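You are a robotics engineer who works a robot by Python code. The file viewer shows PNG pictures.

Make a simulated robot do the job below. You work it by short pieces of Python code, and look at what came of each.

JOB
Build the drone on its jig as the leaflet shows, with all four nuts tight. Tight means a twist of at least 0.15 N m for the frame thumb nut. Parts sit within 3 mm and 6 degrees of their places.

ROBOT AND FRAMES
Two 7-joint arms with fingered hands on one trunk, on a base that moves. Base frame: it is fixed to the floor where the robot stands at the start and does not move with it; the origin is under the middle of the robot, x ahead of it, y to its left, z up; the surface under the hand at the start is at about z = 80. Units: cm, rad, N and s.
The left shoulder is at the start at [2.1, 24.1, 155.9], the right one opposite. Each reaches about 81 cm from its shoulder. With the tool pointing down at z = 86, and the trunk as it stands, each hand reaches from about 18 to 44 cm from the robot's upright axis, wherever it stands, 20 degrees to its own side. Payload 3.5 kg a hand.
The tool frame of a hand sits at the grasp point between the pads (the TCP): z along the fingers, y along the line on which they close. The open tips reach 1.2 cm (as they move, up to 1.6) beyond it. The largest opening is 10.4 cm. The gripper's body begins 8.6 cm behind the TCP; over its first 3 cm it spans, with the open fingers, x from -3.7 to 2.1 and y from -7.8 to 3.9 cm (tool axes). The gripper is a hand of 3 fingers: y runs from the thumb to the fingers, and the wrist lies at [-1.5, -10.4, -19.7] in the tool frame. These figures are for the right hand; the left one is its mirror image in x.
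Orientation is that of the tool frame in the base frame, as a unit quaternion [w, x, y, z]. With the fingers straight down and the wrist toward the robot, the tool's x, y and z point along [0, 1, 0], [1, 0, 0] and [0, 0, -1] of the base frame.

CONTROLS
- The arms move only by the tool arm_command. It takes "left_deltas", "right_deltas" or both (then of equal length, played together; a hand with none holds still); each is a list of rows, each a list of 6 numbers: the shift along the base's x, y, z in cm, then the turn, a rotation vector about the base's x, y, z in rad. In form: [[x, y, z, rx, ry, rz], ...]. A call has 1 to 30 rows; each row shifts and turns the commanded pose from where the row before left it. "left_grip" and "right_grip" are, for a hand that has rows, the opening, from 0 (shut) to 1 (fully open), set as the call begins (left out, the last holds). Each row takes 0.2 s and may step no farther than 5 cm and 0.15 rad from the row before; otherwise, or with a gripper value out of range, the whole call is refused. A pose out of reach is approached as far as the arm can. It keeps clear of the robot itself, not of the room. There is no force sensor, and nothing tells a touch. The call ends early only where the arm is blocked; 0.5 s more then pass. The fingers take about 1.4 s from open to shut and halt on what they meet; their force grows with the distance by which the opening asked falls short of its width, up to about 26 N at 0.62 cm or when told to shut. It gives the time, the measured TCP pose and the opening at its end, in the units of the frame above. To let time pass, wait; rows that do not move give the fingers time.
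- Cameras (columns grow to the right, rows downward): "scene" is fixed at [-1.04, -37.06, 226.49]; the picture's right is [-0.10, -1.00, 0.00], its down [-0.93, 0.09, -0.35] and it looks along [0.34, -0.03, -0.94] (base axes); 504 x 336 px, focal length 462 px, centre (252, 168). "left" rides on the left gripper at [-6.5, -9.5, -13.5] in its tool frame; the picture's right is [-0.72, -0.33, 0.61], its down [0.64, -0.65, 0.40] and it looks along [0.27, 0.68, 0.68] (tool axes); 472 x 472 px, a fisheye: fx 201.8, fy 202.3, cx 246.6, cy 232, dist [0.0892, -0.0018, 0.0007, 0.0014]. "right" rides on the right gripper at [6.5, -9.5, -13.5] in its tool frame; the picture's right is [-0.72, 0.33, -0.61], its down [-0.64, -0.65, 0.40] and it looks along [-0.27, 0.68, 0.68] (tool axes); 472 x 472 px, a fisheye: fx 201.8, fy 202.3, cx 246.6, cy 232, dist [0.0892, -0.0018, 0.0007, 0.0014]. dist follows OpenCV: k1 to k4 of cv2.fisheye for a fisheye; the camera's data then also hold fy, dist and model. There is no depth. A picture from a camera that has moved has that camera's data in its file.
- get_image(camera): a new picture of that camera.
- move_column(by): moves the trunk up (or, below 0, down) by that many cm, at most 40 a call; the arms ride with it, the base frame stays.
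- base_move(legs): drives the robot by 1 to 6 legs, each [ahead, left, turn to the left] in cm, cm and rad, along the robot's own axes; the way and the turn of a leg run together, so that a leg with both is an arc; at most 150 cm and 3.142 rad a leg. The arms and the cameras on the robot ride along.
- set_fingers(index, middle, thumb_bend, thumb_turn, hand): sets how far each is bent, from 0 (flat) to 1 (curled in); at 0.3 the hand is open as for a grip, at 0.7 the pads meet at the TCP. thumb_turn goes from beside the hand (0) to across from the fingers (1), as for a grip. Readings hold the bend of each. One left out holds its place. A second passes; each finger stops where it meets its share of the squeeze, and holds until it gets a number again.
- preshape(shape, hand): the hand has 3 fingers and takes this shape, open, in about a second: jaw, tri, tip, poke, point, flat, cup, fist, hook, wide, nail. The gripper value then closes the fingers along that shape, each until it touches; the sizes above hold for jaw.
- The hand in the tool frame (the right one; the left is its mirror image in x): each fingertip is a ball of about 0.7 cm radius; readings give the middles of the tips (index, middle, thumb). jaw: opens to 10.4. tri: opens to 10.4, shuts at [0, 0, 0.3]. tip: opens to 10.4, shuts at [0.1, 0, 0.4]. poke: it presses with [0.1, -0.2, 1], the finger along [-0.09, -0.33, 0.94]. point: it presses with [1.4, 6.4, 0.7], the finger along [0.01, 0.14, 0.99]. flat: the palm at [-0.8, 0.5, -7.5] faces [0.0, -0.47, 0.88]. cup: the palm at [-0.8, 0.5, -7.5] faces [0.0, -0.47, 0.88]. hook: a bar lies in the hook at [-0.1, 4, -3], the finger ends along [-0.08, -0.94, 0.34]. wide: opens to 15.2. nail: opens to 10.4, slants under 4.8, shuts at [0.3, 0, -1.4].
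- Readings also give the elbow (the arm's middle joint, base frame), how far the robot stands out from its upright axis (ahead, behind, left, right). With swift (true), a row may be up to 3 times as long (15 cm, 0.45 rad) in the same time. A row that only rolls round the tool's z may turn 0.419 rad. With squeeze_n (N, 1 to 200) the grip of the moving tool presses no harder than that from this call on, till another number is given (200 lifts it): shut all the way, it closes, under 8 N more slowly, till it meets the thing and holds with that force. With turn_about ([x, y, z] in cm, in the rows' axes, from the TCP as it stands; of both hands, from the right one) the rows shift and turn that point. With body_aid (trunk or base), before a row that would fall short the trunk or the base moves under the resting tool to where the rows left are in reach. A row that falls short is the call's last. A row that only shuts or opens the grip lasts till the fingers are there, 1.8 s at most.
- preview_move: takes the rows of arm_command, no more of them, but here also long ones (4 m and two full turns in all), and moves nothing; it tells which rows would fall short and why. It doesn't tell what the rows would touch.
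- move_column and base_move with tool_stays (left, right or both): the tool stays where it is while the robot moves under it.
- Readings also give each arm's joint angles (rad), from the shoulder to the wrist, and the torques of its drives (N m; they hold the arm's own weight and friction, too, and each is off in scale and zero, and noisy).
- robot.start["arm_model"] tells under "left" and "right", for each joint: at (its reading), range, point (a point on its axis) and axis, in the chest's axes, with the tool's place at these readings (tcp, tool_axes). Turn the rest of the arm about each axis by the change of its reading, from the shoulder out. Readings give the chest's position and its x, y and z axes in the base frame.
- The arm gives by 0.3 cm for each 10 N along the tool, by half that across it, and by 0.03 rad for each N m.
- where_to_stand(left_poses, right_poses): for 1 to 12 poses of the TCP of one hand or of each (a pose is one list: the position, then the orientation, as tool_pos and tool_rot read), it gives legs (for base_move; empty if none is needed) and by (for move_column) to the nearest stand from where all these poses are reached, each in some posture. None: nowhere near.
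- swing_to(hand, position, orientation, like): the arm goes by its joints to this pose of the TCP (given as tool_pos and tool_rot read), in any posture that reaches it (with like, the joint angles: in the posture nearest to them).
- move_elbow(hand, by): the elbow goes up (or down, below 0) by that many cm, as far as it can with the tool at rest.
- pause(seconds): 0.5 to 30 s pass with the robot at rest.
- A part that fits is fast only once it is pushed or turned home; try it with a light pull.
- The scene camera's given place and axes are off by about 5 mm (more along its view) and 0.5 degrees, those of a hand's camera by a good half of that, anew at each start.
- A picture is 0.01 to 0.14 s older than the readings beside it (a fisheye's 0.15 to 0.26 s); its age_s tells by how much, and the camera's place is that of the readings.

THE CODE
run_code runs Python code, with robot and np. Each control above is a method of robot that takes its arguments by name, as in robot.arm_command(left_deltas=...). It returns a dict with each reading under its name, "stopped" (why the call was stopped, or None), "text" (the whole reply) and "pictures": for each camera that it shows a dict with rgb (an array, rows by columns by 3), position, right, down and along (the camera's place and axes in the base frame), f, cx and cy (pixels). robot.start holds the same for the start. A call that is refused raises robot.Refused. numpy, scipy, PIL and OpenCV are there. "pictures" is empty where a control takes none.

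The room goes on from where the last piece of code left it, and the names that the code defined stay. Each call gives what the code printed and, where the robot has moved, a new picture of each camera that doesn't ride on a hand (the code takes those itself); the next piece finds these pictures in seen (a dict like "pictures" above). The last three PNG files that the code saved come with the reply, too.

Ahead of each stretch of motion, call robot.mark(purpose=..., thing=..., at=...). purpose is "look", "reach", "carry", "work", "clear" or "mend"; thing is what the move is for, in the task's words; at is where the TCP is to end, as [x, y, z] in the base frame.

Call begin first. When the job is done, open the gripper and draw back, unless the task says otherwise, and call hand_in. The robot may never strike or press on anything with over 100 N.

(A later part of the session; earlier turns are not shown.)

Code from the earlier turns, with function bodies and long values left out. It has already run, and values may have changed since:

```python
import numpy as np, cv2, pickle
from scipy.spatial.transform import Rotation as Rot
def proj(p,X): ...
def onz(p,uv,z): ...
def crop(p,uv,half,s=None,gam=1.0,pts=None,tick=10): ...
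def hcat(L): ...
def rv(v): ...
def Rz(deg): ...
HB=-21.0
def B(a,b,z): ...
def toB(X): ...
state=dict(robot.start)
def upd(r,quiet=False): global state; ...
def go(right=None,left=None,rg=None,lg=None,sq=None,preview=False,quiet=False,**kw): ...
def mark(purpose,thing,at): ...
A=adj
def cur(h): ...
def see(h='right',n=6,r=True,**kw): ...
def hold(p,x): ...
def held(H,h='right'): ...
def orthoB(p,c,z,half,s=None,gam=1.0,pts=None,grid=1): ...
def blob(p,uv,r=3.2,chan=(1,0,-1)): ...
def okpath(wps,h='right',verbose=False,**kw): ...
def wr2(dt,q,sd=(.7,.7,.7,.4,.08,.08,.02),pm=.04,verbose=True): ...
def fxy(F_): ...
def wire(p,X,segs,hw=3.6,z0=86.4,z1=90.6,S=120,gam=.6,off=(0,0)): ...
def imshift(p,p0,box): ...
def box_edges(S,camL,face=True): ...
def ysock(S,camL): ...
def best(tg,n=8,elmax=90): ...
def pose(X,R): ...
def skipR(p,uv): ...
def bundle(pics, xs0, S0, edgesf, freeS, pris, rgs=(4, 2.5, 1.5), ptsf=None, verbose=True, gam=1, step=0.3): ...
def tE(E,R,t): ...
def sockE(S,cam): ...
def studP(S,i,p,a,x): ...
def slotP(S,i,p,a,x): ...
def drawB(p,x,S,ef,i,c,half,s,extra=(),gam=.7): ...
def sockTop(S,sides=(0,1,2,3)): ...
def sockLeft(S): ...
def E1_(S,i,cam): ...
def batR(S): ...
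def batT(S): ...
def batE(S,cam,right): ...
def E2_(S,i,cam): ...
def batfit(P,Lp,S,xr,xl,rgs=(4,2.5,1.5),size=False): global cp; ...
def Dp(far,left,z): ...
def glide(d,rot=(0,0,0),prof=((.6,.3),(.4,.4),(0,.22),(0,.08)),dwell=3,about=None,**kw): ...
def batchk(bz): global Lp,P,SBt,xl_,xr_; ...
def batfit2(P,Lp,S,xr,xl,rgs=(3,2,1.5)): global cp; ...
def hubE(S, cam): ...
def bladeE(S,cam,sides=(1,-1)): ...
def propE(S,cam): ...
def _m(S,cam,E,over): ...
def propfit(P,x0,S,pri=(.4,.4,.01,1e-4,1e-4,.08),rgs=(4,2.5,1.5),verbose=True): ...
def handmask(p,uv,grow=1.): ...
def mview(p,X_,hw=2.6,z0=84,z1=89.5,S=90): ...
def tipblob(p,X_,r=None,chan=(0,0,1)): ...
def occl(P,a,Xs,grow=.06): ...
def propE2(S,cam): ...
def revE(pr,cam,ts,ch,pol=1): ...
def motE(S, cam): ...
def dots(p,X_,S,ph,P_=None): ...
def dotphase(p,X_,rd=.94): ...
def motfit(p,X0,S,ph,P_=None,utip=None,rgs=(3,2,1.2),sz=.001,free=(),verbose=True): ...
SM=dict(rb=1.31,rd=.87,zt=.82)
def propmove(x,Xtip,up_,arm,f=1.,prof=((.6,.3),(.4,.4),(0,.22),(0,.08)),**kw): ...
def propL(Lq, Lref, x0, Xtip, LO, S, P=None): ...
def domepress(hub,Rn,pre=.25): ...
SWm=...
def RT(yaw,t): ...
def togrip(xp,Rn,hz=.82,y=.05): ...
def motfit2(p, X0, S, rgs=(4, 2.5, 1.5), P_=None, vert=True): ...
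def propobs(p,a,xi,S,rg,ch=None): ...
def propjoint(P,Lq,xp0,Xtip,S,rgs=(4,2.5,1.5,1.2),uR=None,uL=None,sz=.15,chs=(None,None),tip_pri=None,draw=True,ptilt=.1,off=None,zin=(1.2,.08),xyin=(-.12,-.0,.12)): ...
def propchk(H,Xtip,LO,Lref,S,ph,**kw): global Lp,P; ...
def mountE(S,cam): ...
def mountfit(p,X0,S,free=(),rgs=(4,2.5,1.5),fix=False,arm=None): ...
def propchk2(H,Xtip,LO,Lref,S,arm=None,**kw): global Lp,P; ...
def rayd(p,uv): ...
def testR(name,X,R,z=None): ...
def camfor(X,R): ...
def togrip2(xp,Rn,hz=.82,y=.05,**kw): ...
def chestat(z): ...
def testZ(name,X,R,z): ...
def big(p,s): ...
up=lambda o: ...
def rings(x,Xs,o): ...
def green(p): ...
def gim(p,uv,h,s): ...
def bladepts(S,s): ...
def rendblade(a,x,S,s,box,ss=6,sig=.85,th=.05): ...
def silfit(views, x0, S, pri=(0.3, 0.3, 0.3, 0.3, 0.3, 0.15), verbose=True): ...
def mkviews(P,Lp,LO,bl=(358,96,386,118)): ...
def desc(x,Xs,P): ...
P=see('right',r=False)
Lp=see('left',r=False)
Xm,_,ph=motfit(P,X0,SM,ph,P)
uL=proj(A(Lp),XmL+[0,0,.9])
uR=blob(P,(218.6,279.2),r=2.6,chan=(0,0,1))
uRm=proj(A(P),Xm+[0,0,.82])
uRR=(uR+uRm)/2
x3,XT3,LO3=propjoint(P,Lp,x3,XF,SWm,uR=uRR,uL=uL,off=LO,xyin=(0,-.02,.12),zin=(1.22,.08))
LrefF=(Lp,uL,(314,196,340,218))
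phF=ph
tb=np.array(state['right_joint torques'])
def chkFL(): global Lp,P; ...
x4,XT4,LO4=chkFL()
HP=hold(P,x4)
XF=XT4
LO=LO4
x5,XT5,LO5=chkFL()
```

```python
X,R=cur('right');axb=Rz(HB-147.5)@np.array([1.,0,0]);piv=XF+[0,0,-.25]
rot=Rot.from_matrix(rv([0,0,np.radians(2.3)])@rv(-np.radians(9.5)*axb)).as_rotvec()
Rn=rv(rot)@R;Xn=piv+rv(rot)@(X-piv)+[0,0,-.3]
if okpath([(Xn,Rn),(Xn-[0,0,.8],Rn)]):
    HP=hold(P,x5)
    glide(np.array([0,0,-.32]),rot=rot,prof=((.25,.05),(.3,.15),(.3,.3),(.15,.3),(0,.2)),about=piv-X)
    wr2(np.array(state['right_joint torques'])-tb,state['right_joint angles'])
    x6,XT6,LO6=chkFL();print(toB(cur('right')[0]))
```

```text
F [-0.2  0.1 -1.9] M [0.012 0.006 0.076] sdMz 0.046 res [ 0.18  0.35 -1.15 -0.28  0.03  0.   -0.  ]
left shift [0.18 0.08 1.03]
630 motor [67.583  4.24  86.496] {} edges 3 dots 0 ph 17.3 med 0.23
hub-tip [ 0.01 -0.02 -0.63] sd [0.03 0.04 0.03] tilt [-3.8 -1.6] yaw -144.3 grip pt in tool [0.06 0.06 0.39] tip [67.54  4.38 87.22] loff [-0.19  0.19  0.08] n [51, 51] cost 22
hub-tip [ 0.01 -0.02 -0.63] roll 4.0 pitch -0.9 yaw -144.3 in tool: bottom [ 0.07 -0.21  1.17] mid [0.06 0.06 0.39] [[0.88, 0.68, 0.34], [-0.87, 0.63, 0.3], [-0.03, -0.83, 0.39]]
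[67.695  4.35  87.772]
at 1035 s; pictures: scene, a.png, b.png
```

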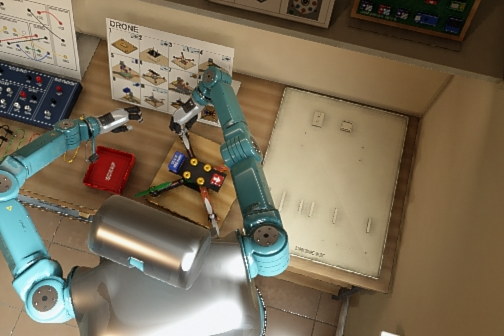

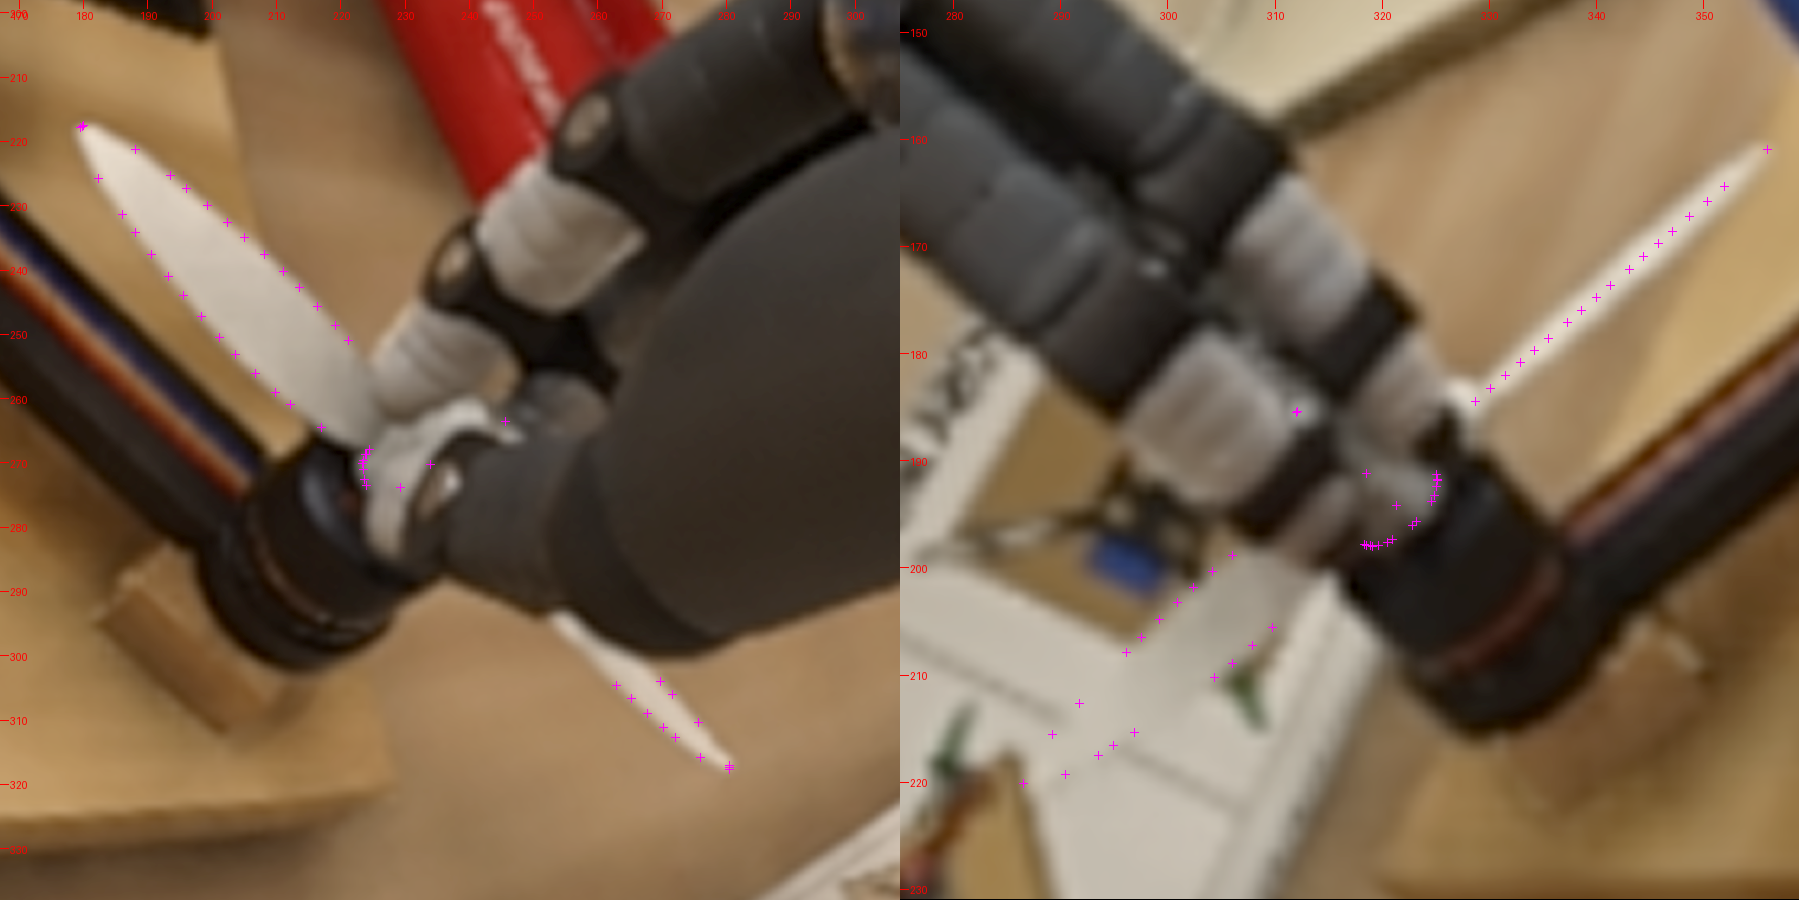

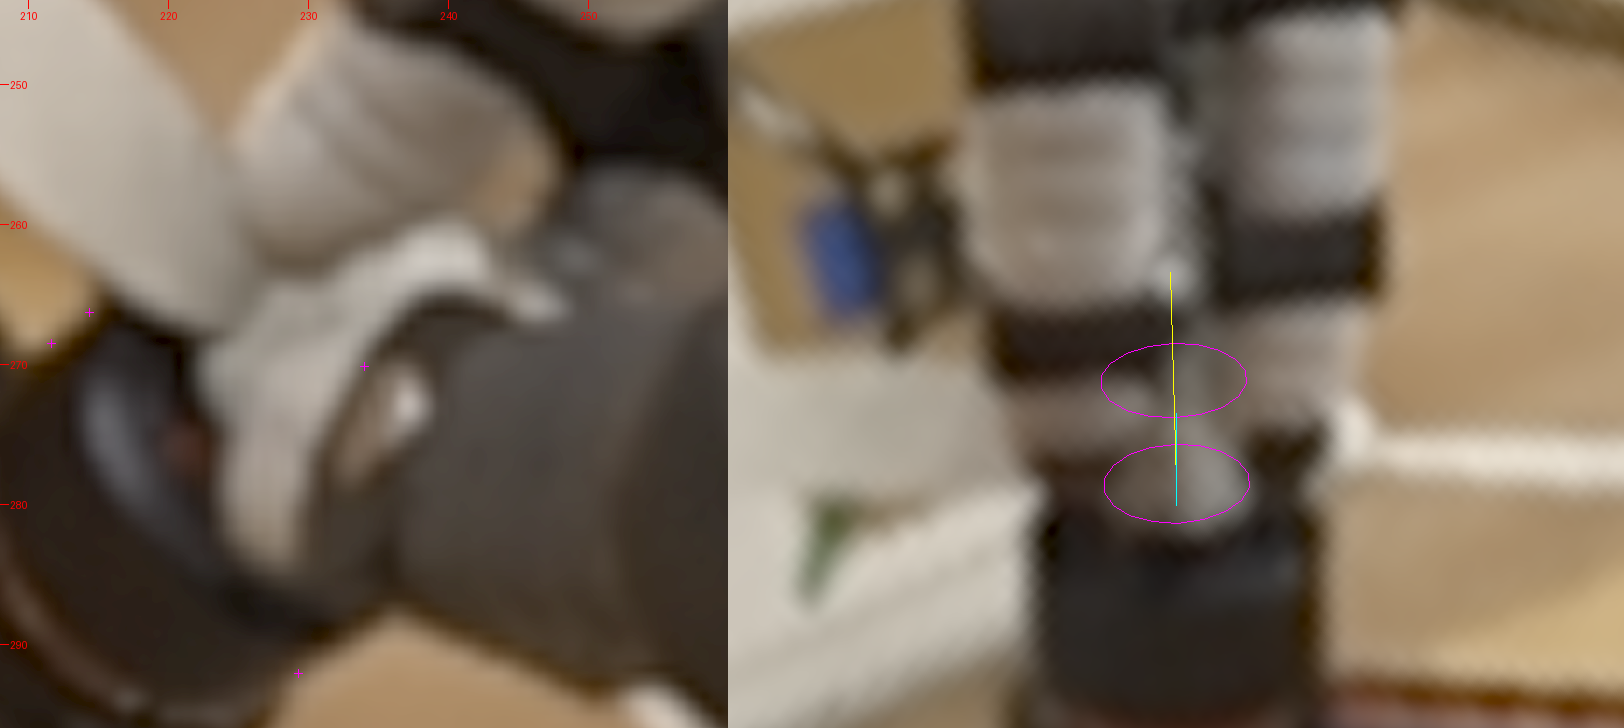

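```python
HP=hold(P,x6);X,R=cur('right');tb2=np.array(state['right_joint torques'])
glide(np.array([0,0,-.75]),rot=-np.radians(2.5)*axb,prof=((.5,.15),(.5,.3),(0,.3),(0,.25)),about=piv-X,squeeze_n=12)
wr2(np.array(state['right_joint torques'])-tb2,state['right_joint angles'])
x7,XT7,LO7=chkFL();print(toB(cur('right')[0]))
```

```text
F [ -4.    1.  -10.7] M [0.003 0.001 0.017] sdMz 0.049 res [-0.68  0.43 -0.46  0.5   0.01 -0.    0.  ]
left shift [0.14 0.5  1.04]
632 motor [67.542  4.307 86.496] {} edges 3 dots 0 ph 17.3 med 0.16
hub-tip [ 0.    0.03 -0.64] sd [0.03 0.04 0.03] tilt [-1.6 -4.3] yaw -138.2 grip pt in tool [-0.    0.16  0.37] tip [67.51  4.44 87.24] loff [-0.16 -0.03 -0.03] n [46, 57] cost 25
hub-tip [ 0.    0.03 -0.64] roll 4.0 pitch 2.1 yaw -138.2 in tool: bottom [-0.04 -0.14  1.13] mid [-0.    0.16  0.37] [[0.97, 0.6, 0.29], [-0.98, 0.57, 0.28], [-0.21, -0.65, 0.2]]
[67.632  4.317 87.717]
at 1037 s; pictures: scene, a.png, b.png
```

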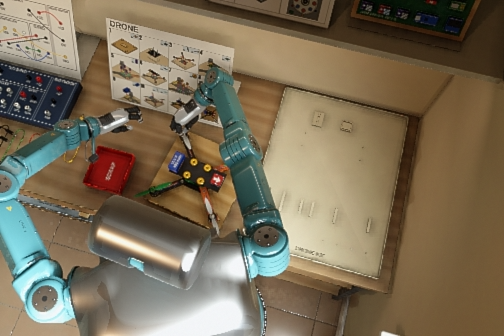

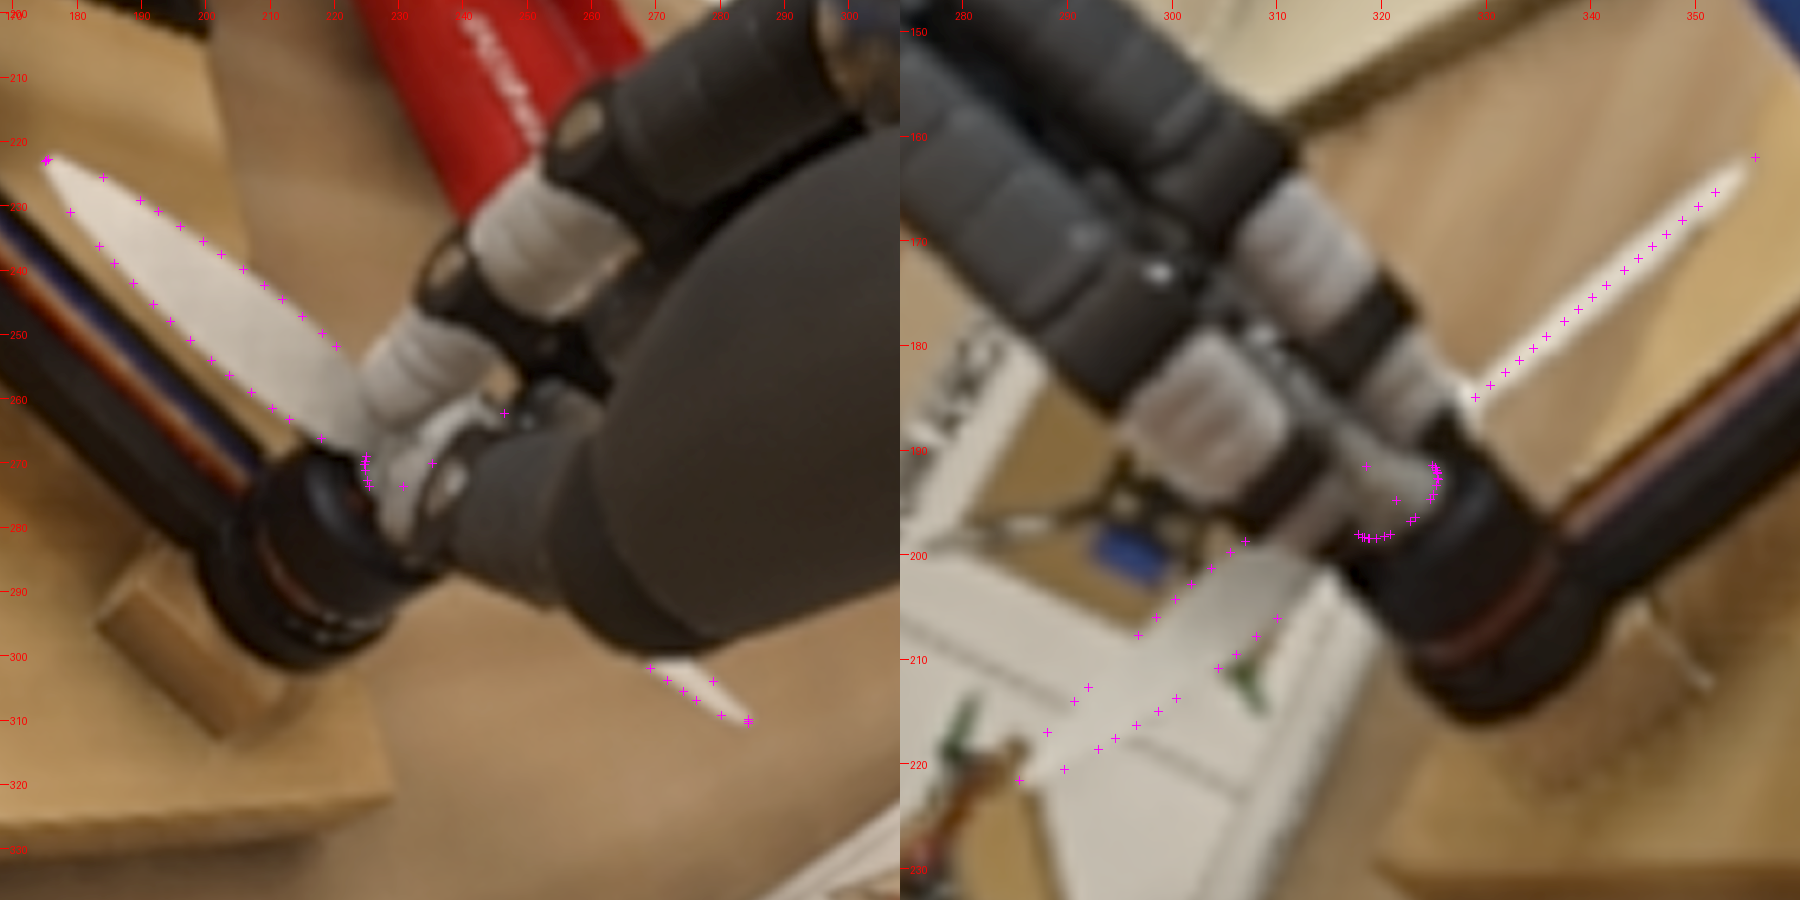

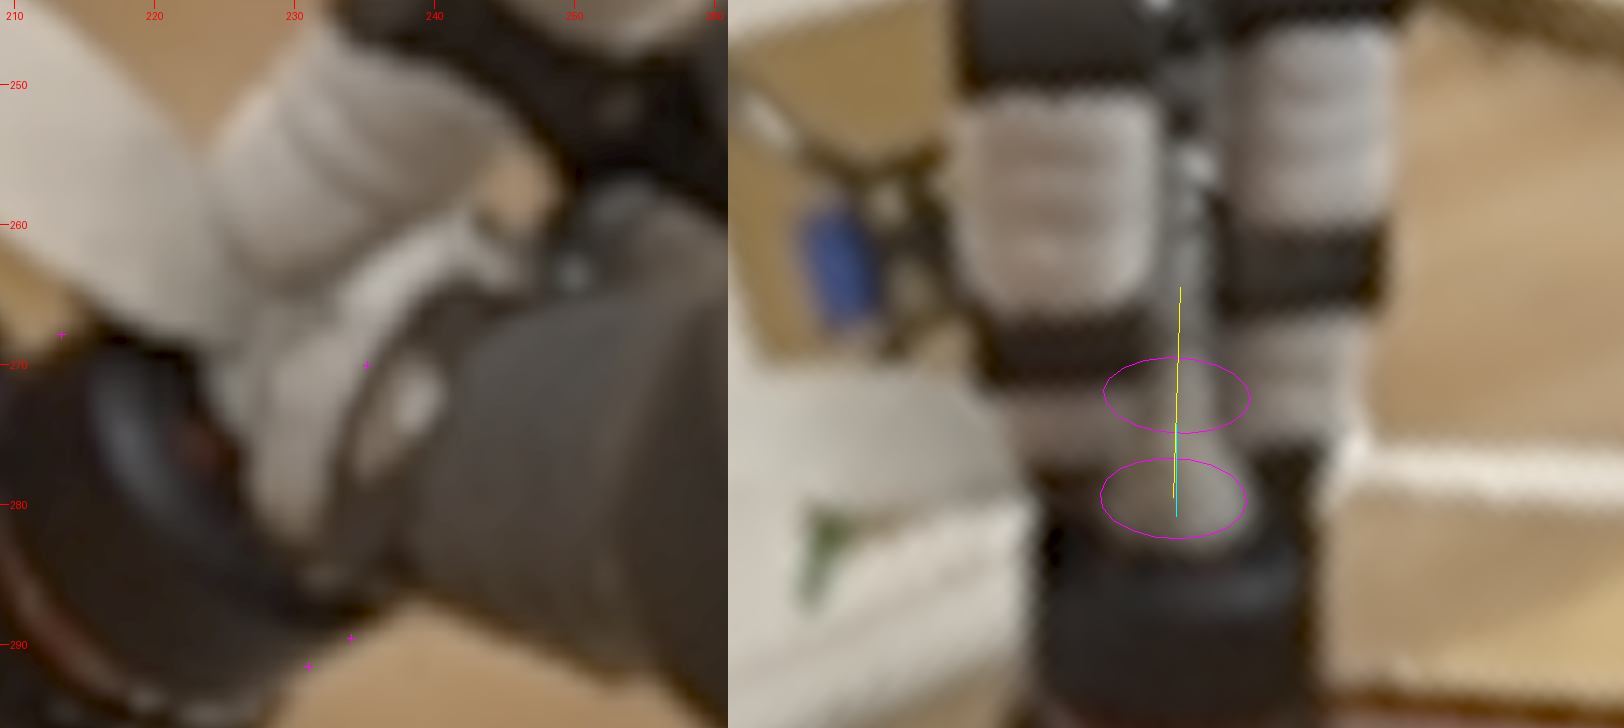

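```python
HP=hold(P,x7);X,R=cur('right')
glide(np.array([0,0,.3]),rot=(0,0,np.radians(-6.0)),prof=((.2,.6),(.4,.4),(.4,0)),about=piv-X)
wr2(np.array(state['right_joint torques'])-tb2,state['right_joint angles'])
x8,XT8,LO8=chkFL();print(toB(cur('right')[0]))
```

```text
F [-1.4  0.7 -4.4] M [ 0.    -0.003 -0.061] sdMz 0.050 res [-1.28  0.82  0.33  0.53  0.02  0.01 -0.  ]
left shift [0.33 0.26 1.02]
634 motor [67.403  4.601 86.496] {} edges 4 dots 1 ph 16.0 med 0.26
hub-tip [ 0.04 -0.07 -0.7 ] sd [0.03 0.04 0.03] tilt [-4.2 -2.6] yaw -146.1 grip pt in tool [0.03 0.12 0.38] tip [67.42  4.54 87.37] loff [-0.21  0.06 -0.02] n [51, 57] cost 27
hub-tip [ 0.04 -0.07 -0.7 ] roll 4.9 pitch -0.2 yaw -146.1 in tool: bottom [ 0.03 -0.19  1.14] mid [0.03 0.12 0.38] [[0.97, 0.6, 0.29], [-0.97, 0.38, 0.29], [-0.21, -0.65, 0.2]]
[67.597  4.391 87.817]
at 1038 s; pictures: scene, a.png, b.png
```

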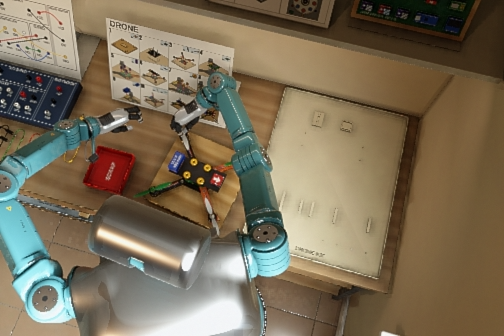

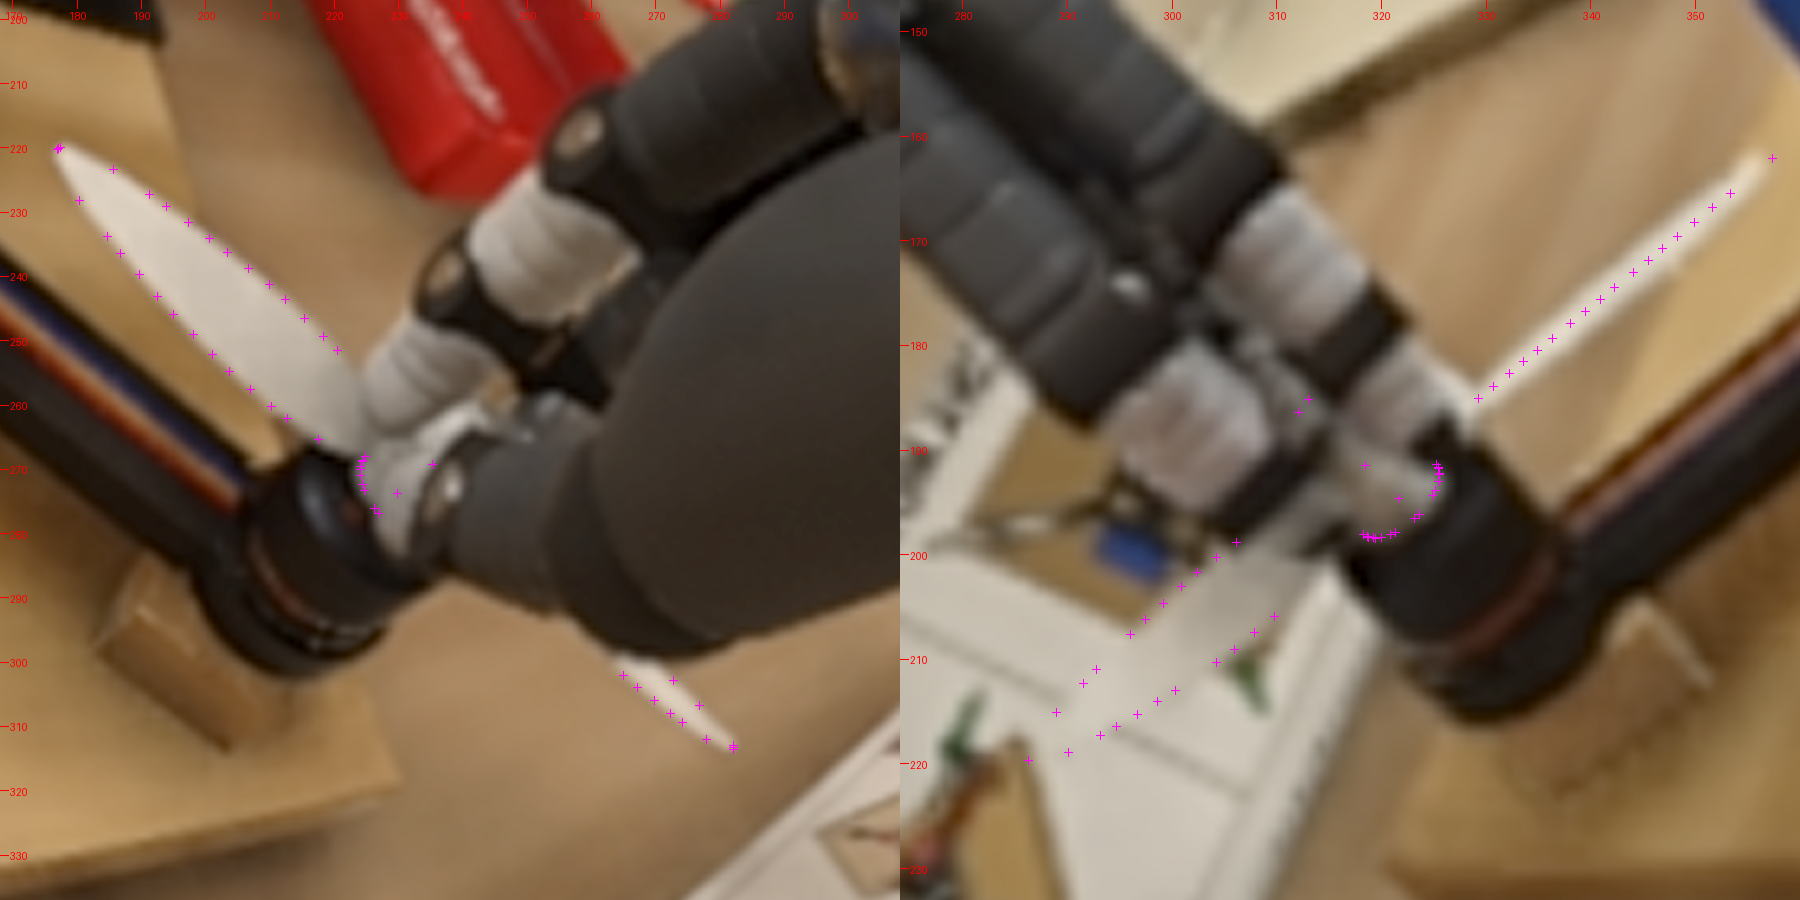

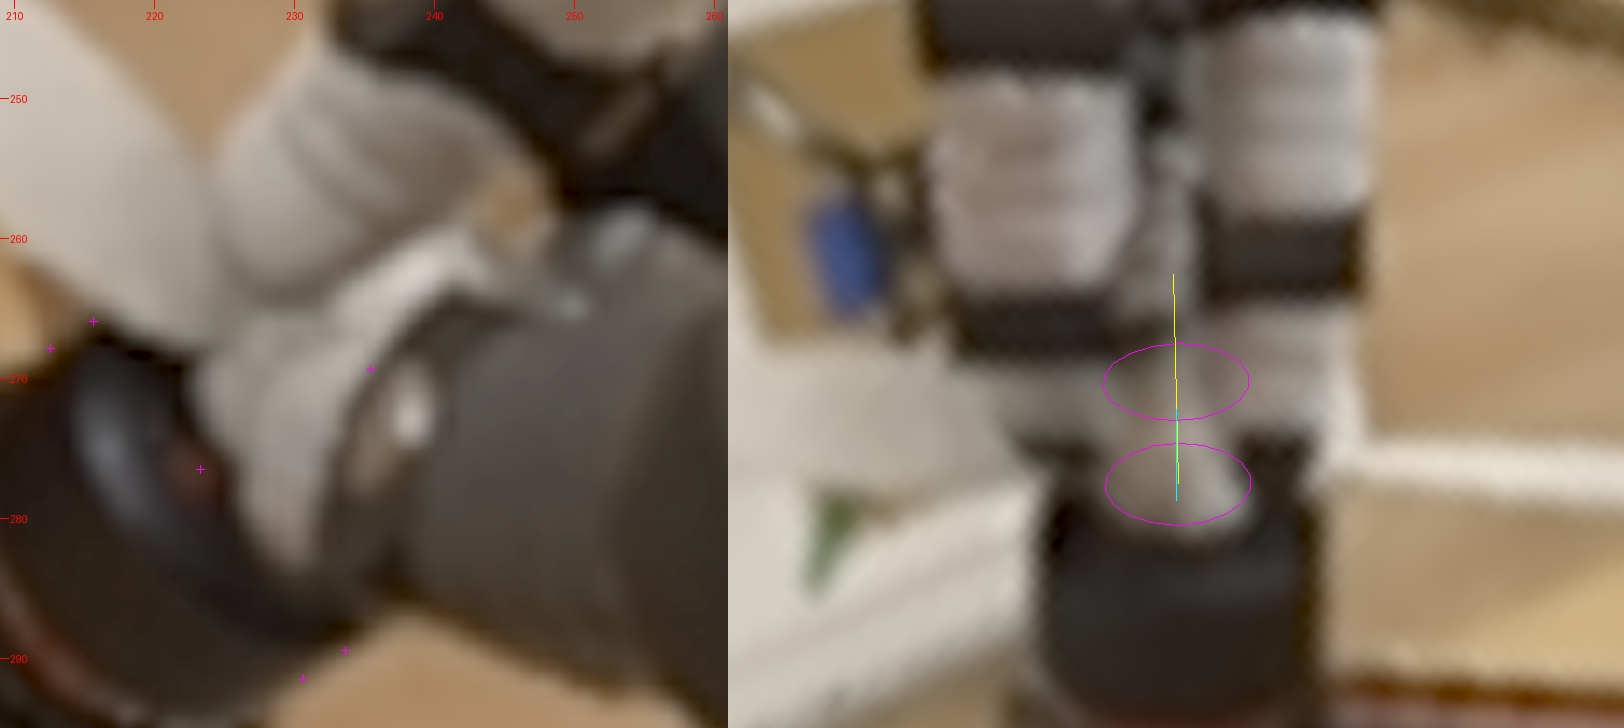

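```python
X,R=cur('right')
mark('clear','white prop on the far left motor',X+[0,0,7])
upd(robot.arm_command(right_deltas=[[0,0,.3,0,0,0],[0.]*6],right_grip=2.2/10.4,squeeze_n=40))
print(state['right_fingertips'],state['right_width'])
tips=np.array(state['right_fingertips'])
if tips[2,1]<-1.3 and tips[:2,1].min()>1.2:
    X,R=cur('right');e=-R[:,2]
    wR=[(X+[0,0,2.5],R),(X+[0,0,7]+(B(0,-2,0)-B(0,0,0)),R)]
    if okpath(wR):go(right=wR,dwell=3)
P=see('right',r=False);Lp=see('left',r=False)
big(P,2).save('r.png');crop(A(Lp),(320,190),50,s=9,gam=.8).save('b.png')
```

```text
[[0.94, 2.06, 0.46], [-0.89, 1.99, 0.45], [0.02, -2.08, 0.26]] 2.41
right B [67.701  2.166 95.02 ] rot/down [ 19.8  -7.7 128.6] w 2.21 elbow [ 57.3 -25.5 106.3] q [1.093, 0.232, -0.431, 0.96, 1.454, -1.721, -1.342]
t 1040.2 chest [ 18.4 -12.7 121.2] [8.36, -19.46, 0.132]
at 1040 s; pictures: scene, r.png, b.png
```

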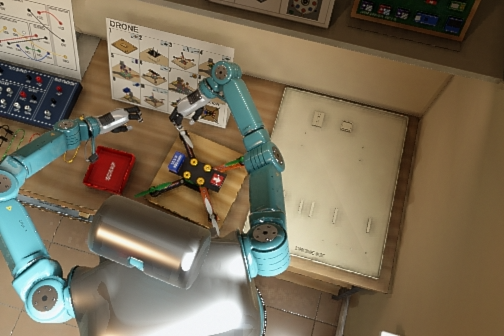

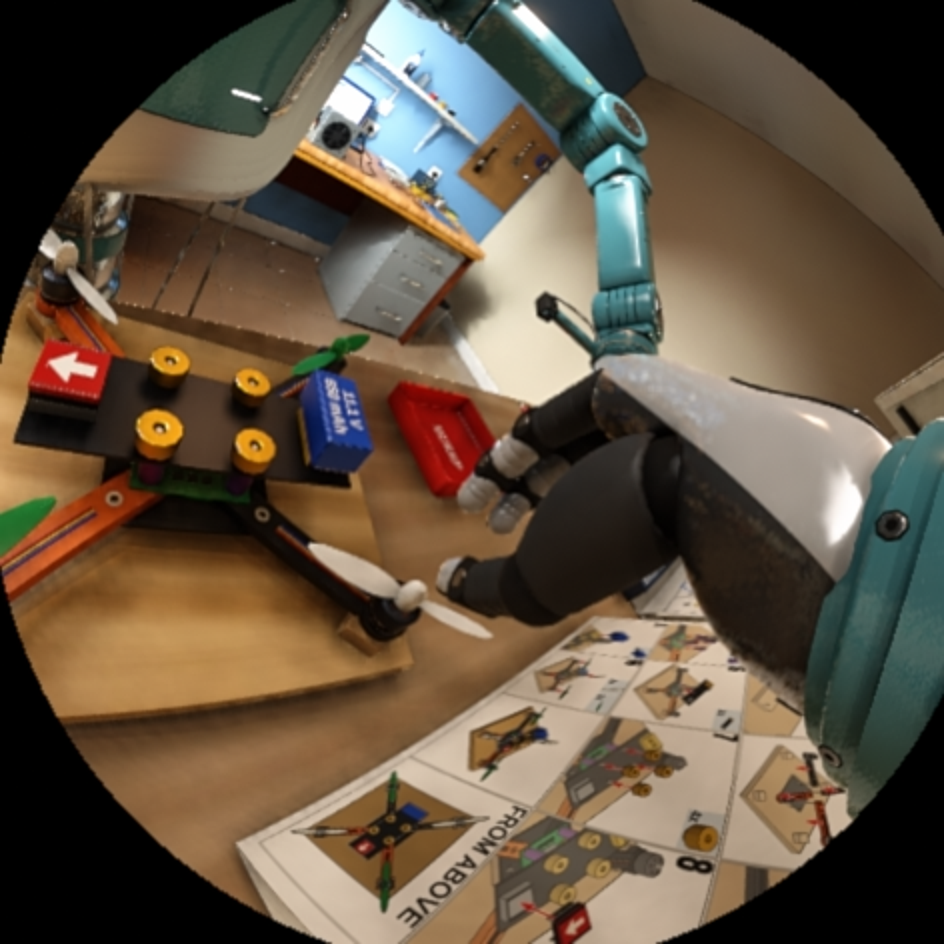

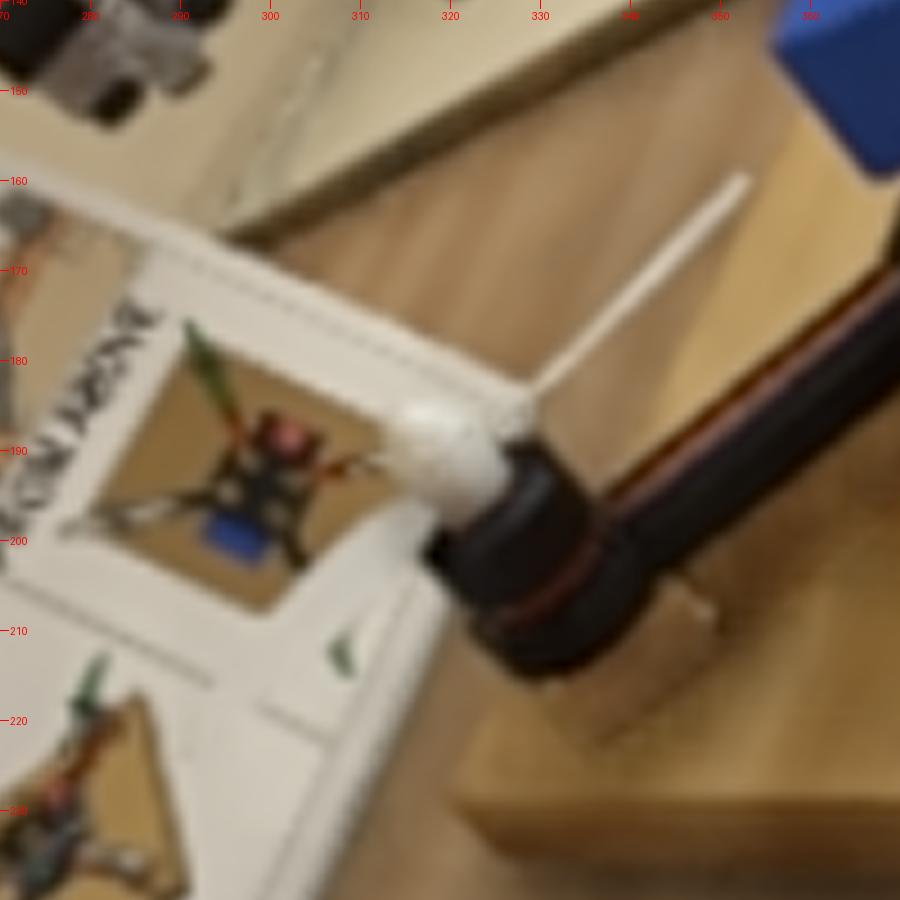

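```python
x0=np.r_[XF-[0,0,.72],0,0,np.radians(-146)]
best=[]
for y0 in(-140,-146,-152):
    x0[5]=np.radians(y0);sh=imshift(Lp,LrefF[0],(322,204,342,218))
    o=propjoint(P,Lp,x0,XF,SWm,uR=False,uL=uL+sh[:2],off=LO,zin=None,tip_pri=(.1,.1,.1));print(desc(o[0],o[1],P))
xFL=o[0]
wire(Lp,o[1]+o[2],rings(*o),hw=7,z0=84.5,z1=91,S=100).save('b.png')
```

```text
hub-tip [-0.01 -0.   -0.71] sd [0.07 0.07 0.05] tilt [0.4 0.3] yaw -130.6 grip pt in tool [-1.31 -0.41  7.75] tip [67.35  4.38 87.34] loff [-0.14  0.12 -0.08] n [92, 68] cost 50
hub-tip [-0.01 -0.   -0.71] roll -0.5 pitch 0.1 yaw -130.6 in tool: bottom [-1.32 -0.64  8.54] mid [-1.31 -0.41  7.75]
hub-tip [-0.01 -0.   -0.71] sd [0.07 0.07 0.05] tilt [0.5 0.3] yaw -130.6 grip pt in tool [-1.31 -0.41  7.75] tip [67.35  4.38 87.34] loff [-0.14  0.12 -0.08] n [92, 68] cost 54
hub-tip [-0.01 -0.   -0.71] roll -0.5 pitch 0.1 yaw -130.6 in tool: bottom [-1.32 -0.64  8.54] mid [-1.31 -0.41  7.75]
hub-tip [-0.03 -0.08 -0.72] sd [0.07 0.08 0.05] tilt [-6.7  0.6] yaw -141.1 grip pt in tool [-1.29 -0.38  7.83] tip [67.32  4.38 87.29] loff [ 0.01 -0.   -0.09] n [34, 73] cost 46
hub-tip [-0.03 -0.08 -0.72] roll 4.8 pitch -4.7 yaw -141.1 in tool: bottom [-1.24 -0.68  8.59] mid [-1.29 -0.38  7.83]
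at 1040 s; pictures: a.png, b.png
```

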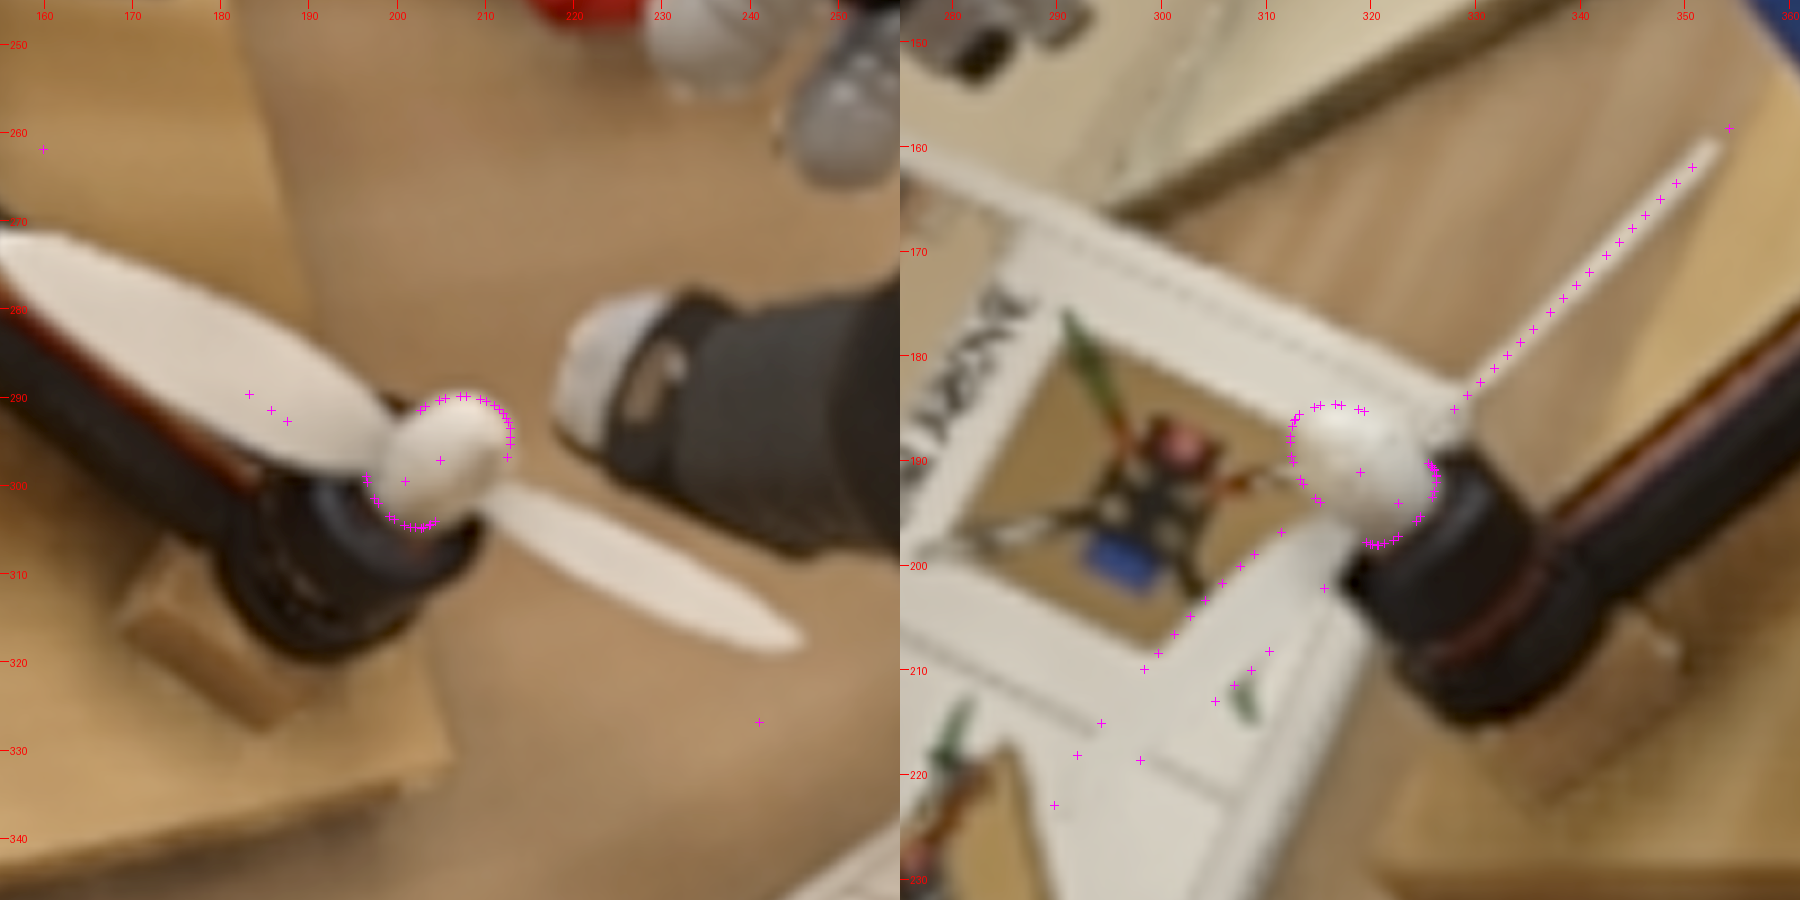

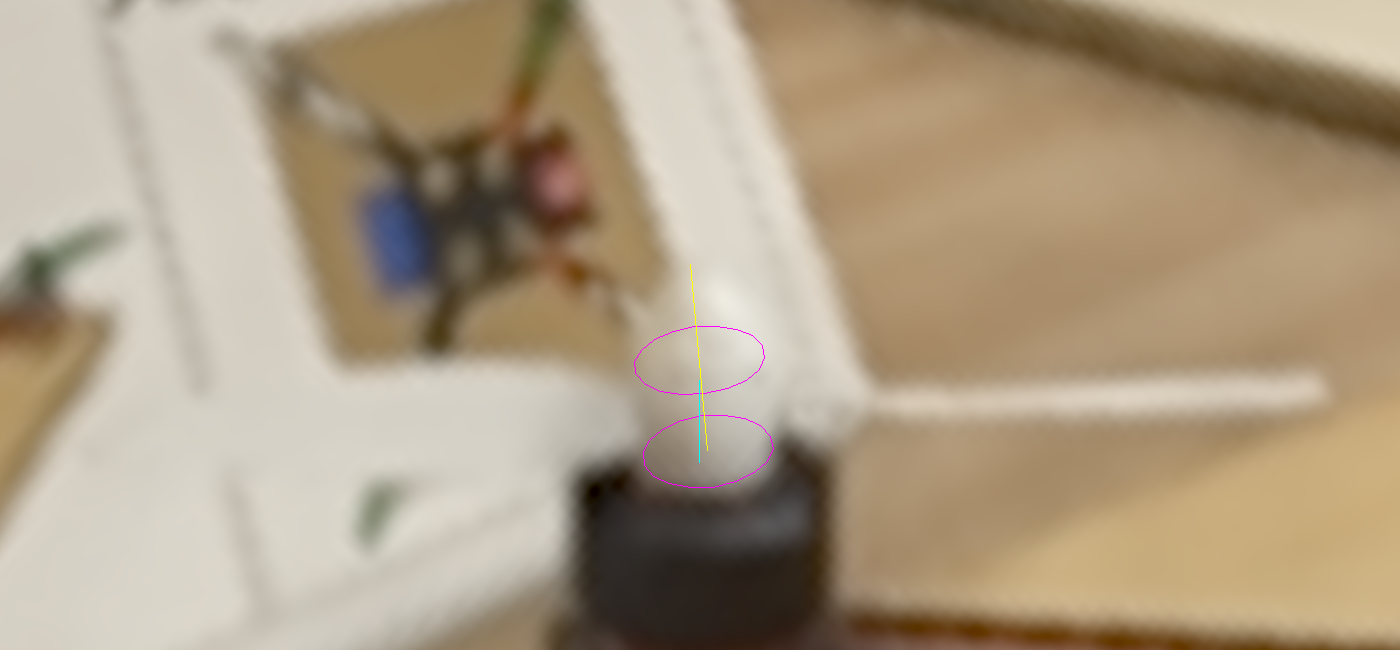

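```python
x0[5]=np.radians(-131);o=propjoint(P,Lp,x0,XF,SWm,uR=False,uL=uL+sh[:2],off=LO,zin=None,tip_pri=(.1,.1,.1),draw=False);xFL=o[0];XFn=o[1]
X,R=cur('right');tips=np.array(state['right_fingertips']);hub=xFL[:3]
def dirB(az):return Rz(HB+az)@np.array([1.,0,0])
def thumbat(az,gap,r_=3.7):return hub+r_*dirB(az)+(.67+.62+gap)*dirB(az+90)+[0,0,.25]
Ts=thumbat(-130.6,.55);Te=thumbat(-144.7,0)
Xs=Ts-R@tips[2];Xe=Te-R@tips[2];print(toB(Xs),toB(Xe))
pts=[Ts,Te]+[Xe+R@np.array(q) for q in (tips[0],tips[1],[2.2,5.0,-3.3],[-2,5.0,-3.3],[1.7,4,-1],[2.4,4.2,-8])]
print([toB(q).round(1) for q in pts])
I=orthoB(P,(62,2),90.3,7);I2=orthoB(P,(64,2),86.9,7,pts=[np.r_[q[:2],86.9] for q in pts]);hcat([I,I2]).save('a.png')
print(okpath([(Xs+[0,0,2.5],R),(Xs,R),(Xe,R)]))
```

```text
hub-tip [-0.01 -0.   -0.71] sd [0.07 0.07 0.05] tilt [0.4 0.3] yaw -130.6 grip pt in tool [-1.31 -0.41  7.75] tip [67.35  4.38 87.35] loff [-0.14  0.12 -0.08] n [92, 68] cost 47
[65.227  1.711 87.733] [63.964  2.527 87.733]
[array([66.3,  0.4, 86.9]), array([65.1,  1.2, 86.9]), array([62.1,  3.4, 87.8]), array([63.4,  4.6, 87.9]), array([59.9,  4.1, 92.4]), array([63.1,  6.8, 92.3]), array([60.4,  4.2, 89.9]), array([61.2,  2.4, 96.7])]
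True
at 1040 s; pictures: scene, a.png
```

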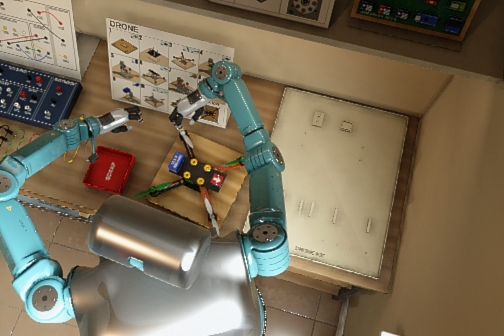

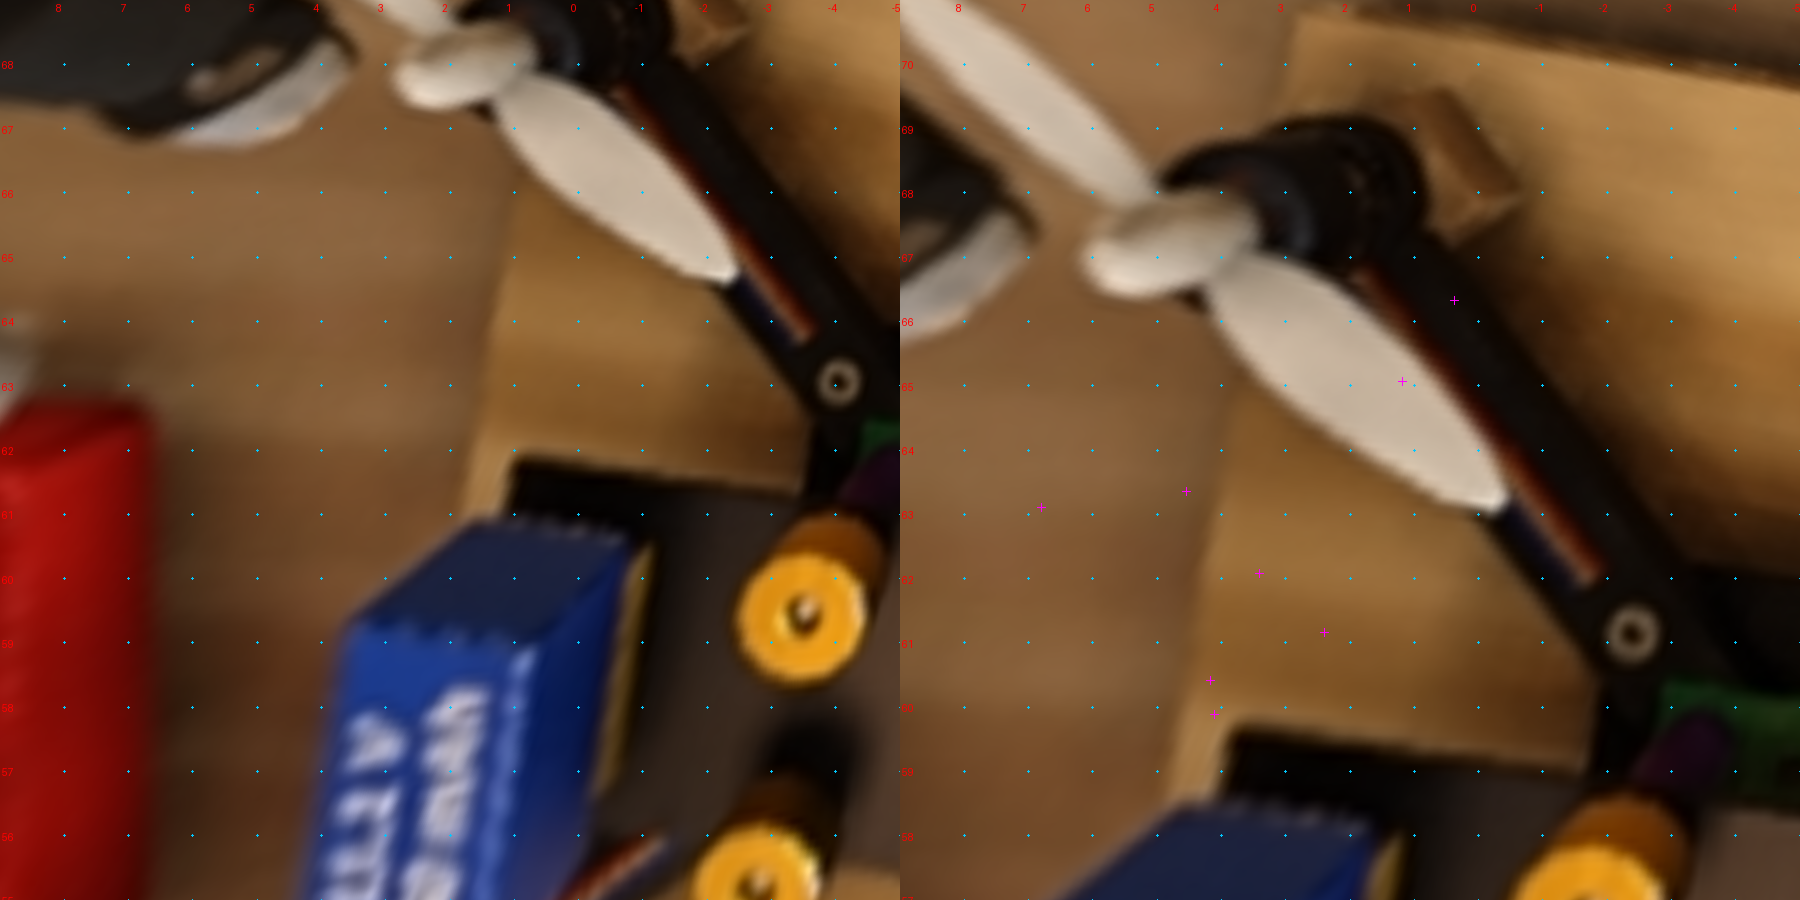

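```python
def thumbat(az,gap,r_=3.3):return hub+r_*dirB(az)+(.71+.62+gap)*dirB(az+90)+[0,0,.25]
Xs=thumbat(-130.6,.6)-R@tips[2];Xe=thumbat(-144.7,0)-R@tips[2]
mark('mend','white prop on the far left motor',Xe)
d1=Xs-X
rows=[np.r_[d1[:2]*f,d1[2]*g,0,0,0] for f,g in((.3,.12),(.4,.25),(.3,.27),(0,.2),(0,.11),(0,.05))]
d2=Xe-Xs
rows+=[np.r_[d2*f,0,0,0] for f in(.15,.2,.2,.2,.15,.1)]+[np.zeros(6)]*3
upd(robot.arm_command(right_deltas=[[float(v) for v in r_] for r_ in rows]))
P=see('right',r=False);Lp=see('left',r=False);print(toB(cur('right')[0]),toB(Xe))
sh=imshift(Lp,LrefF[0],(322,204,342,218))
x0=xFL.copy();x0[5]=np.radians(-143)
o=propjoint(P,Lp,x0,XFn,SWm,uR=False,uL=uL+sh[:2],off=LO,zin=None,tip_pri=(.1,.1,.1),ptilt=.02);print(desc(o[0],o[1],P))
orthoB(P,(66,3),87.05,8,pts=[hub+[0,0,.41]+s_*dirB(35.3) for s_ in(-6.35,-3,0,3,6.35)]).save('b.png')
```

```text
[64.232  2.608 87.548] [64.313  2.725 87.733]
hub-tip [ 0.02 -0.01 -0.76] sd [0.07 0.08 0.05] tilt [0.8 0.1] yaw -147.0 grip pt in tool [-3.52 -0.66 -0.03] tip [67.32  4.4  87.26] loff [-0.19  0.23  0.1 ] n [40, 63] cost 20
hub-tip [ 0.02 -0.01 -0.76] roll -0.7 pitch 0.3 yaw -147.0 in tool: bottom [-3.54 -0.89  0.76] mid [-3.52 -0.66 -0.03]
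at 1043 s; pictures: scene, a.png, b.png
```

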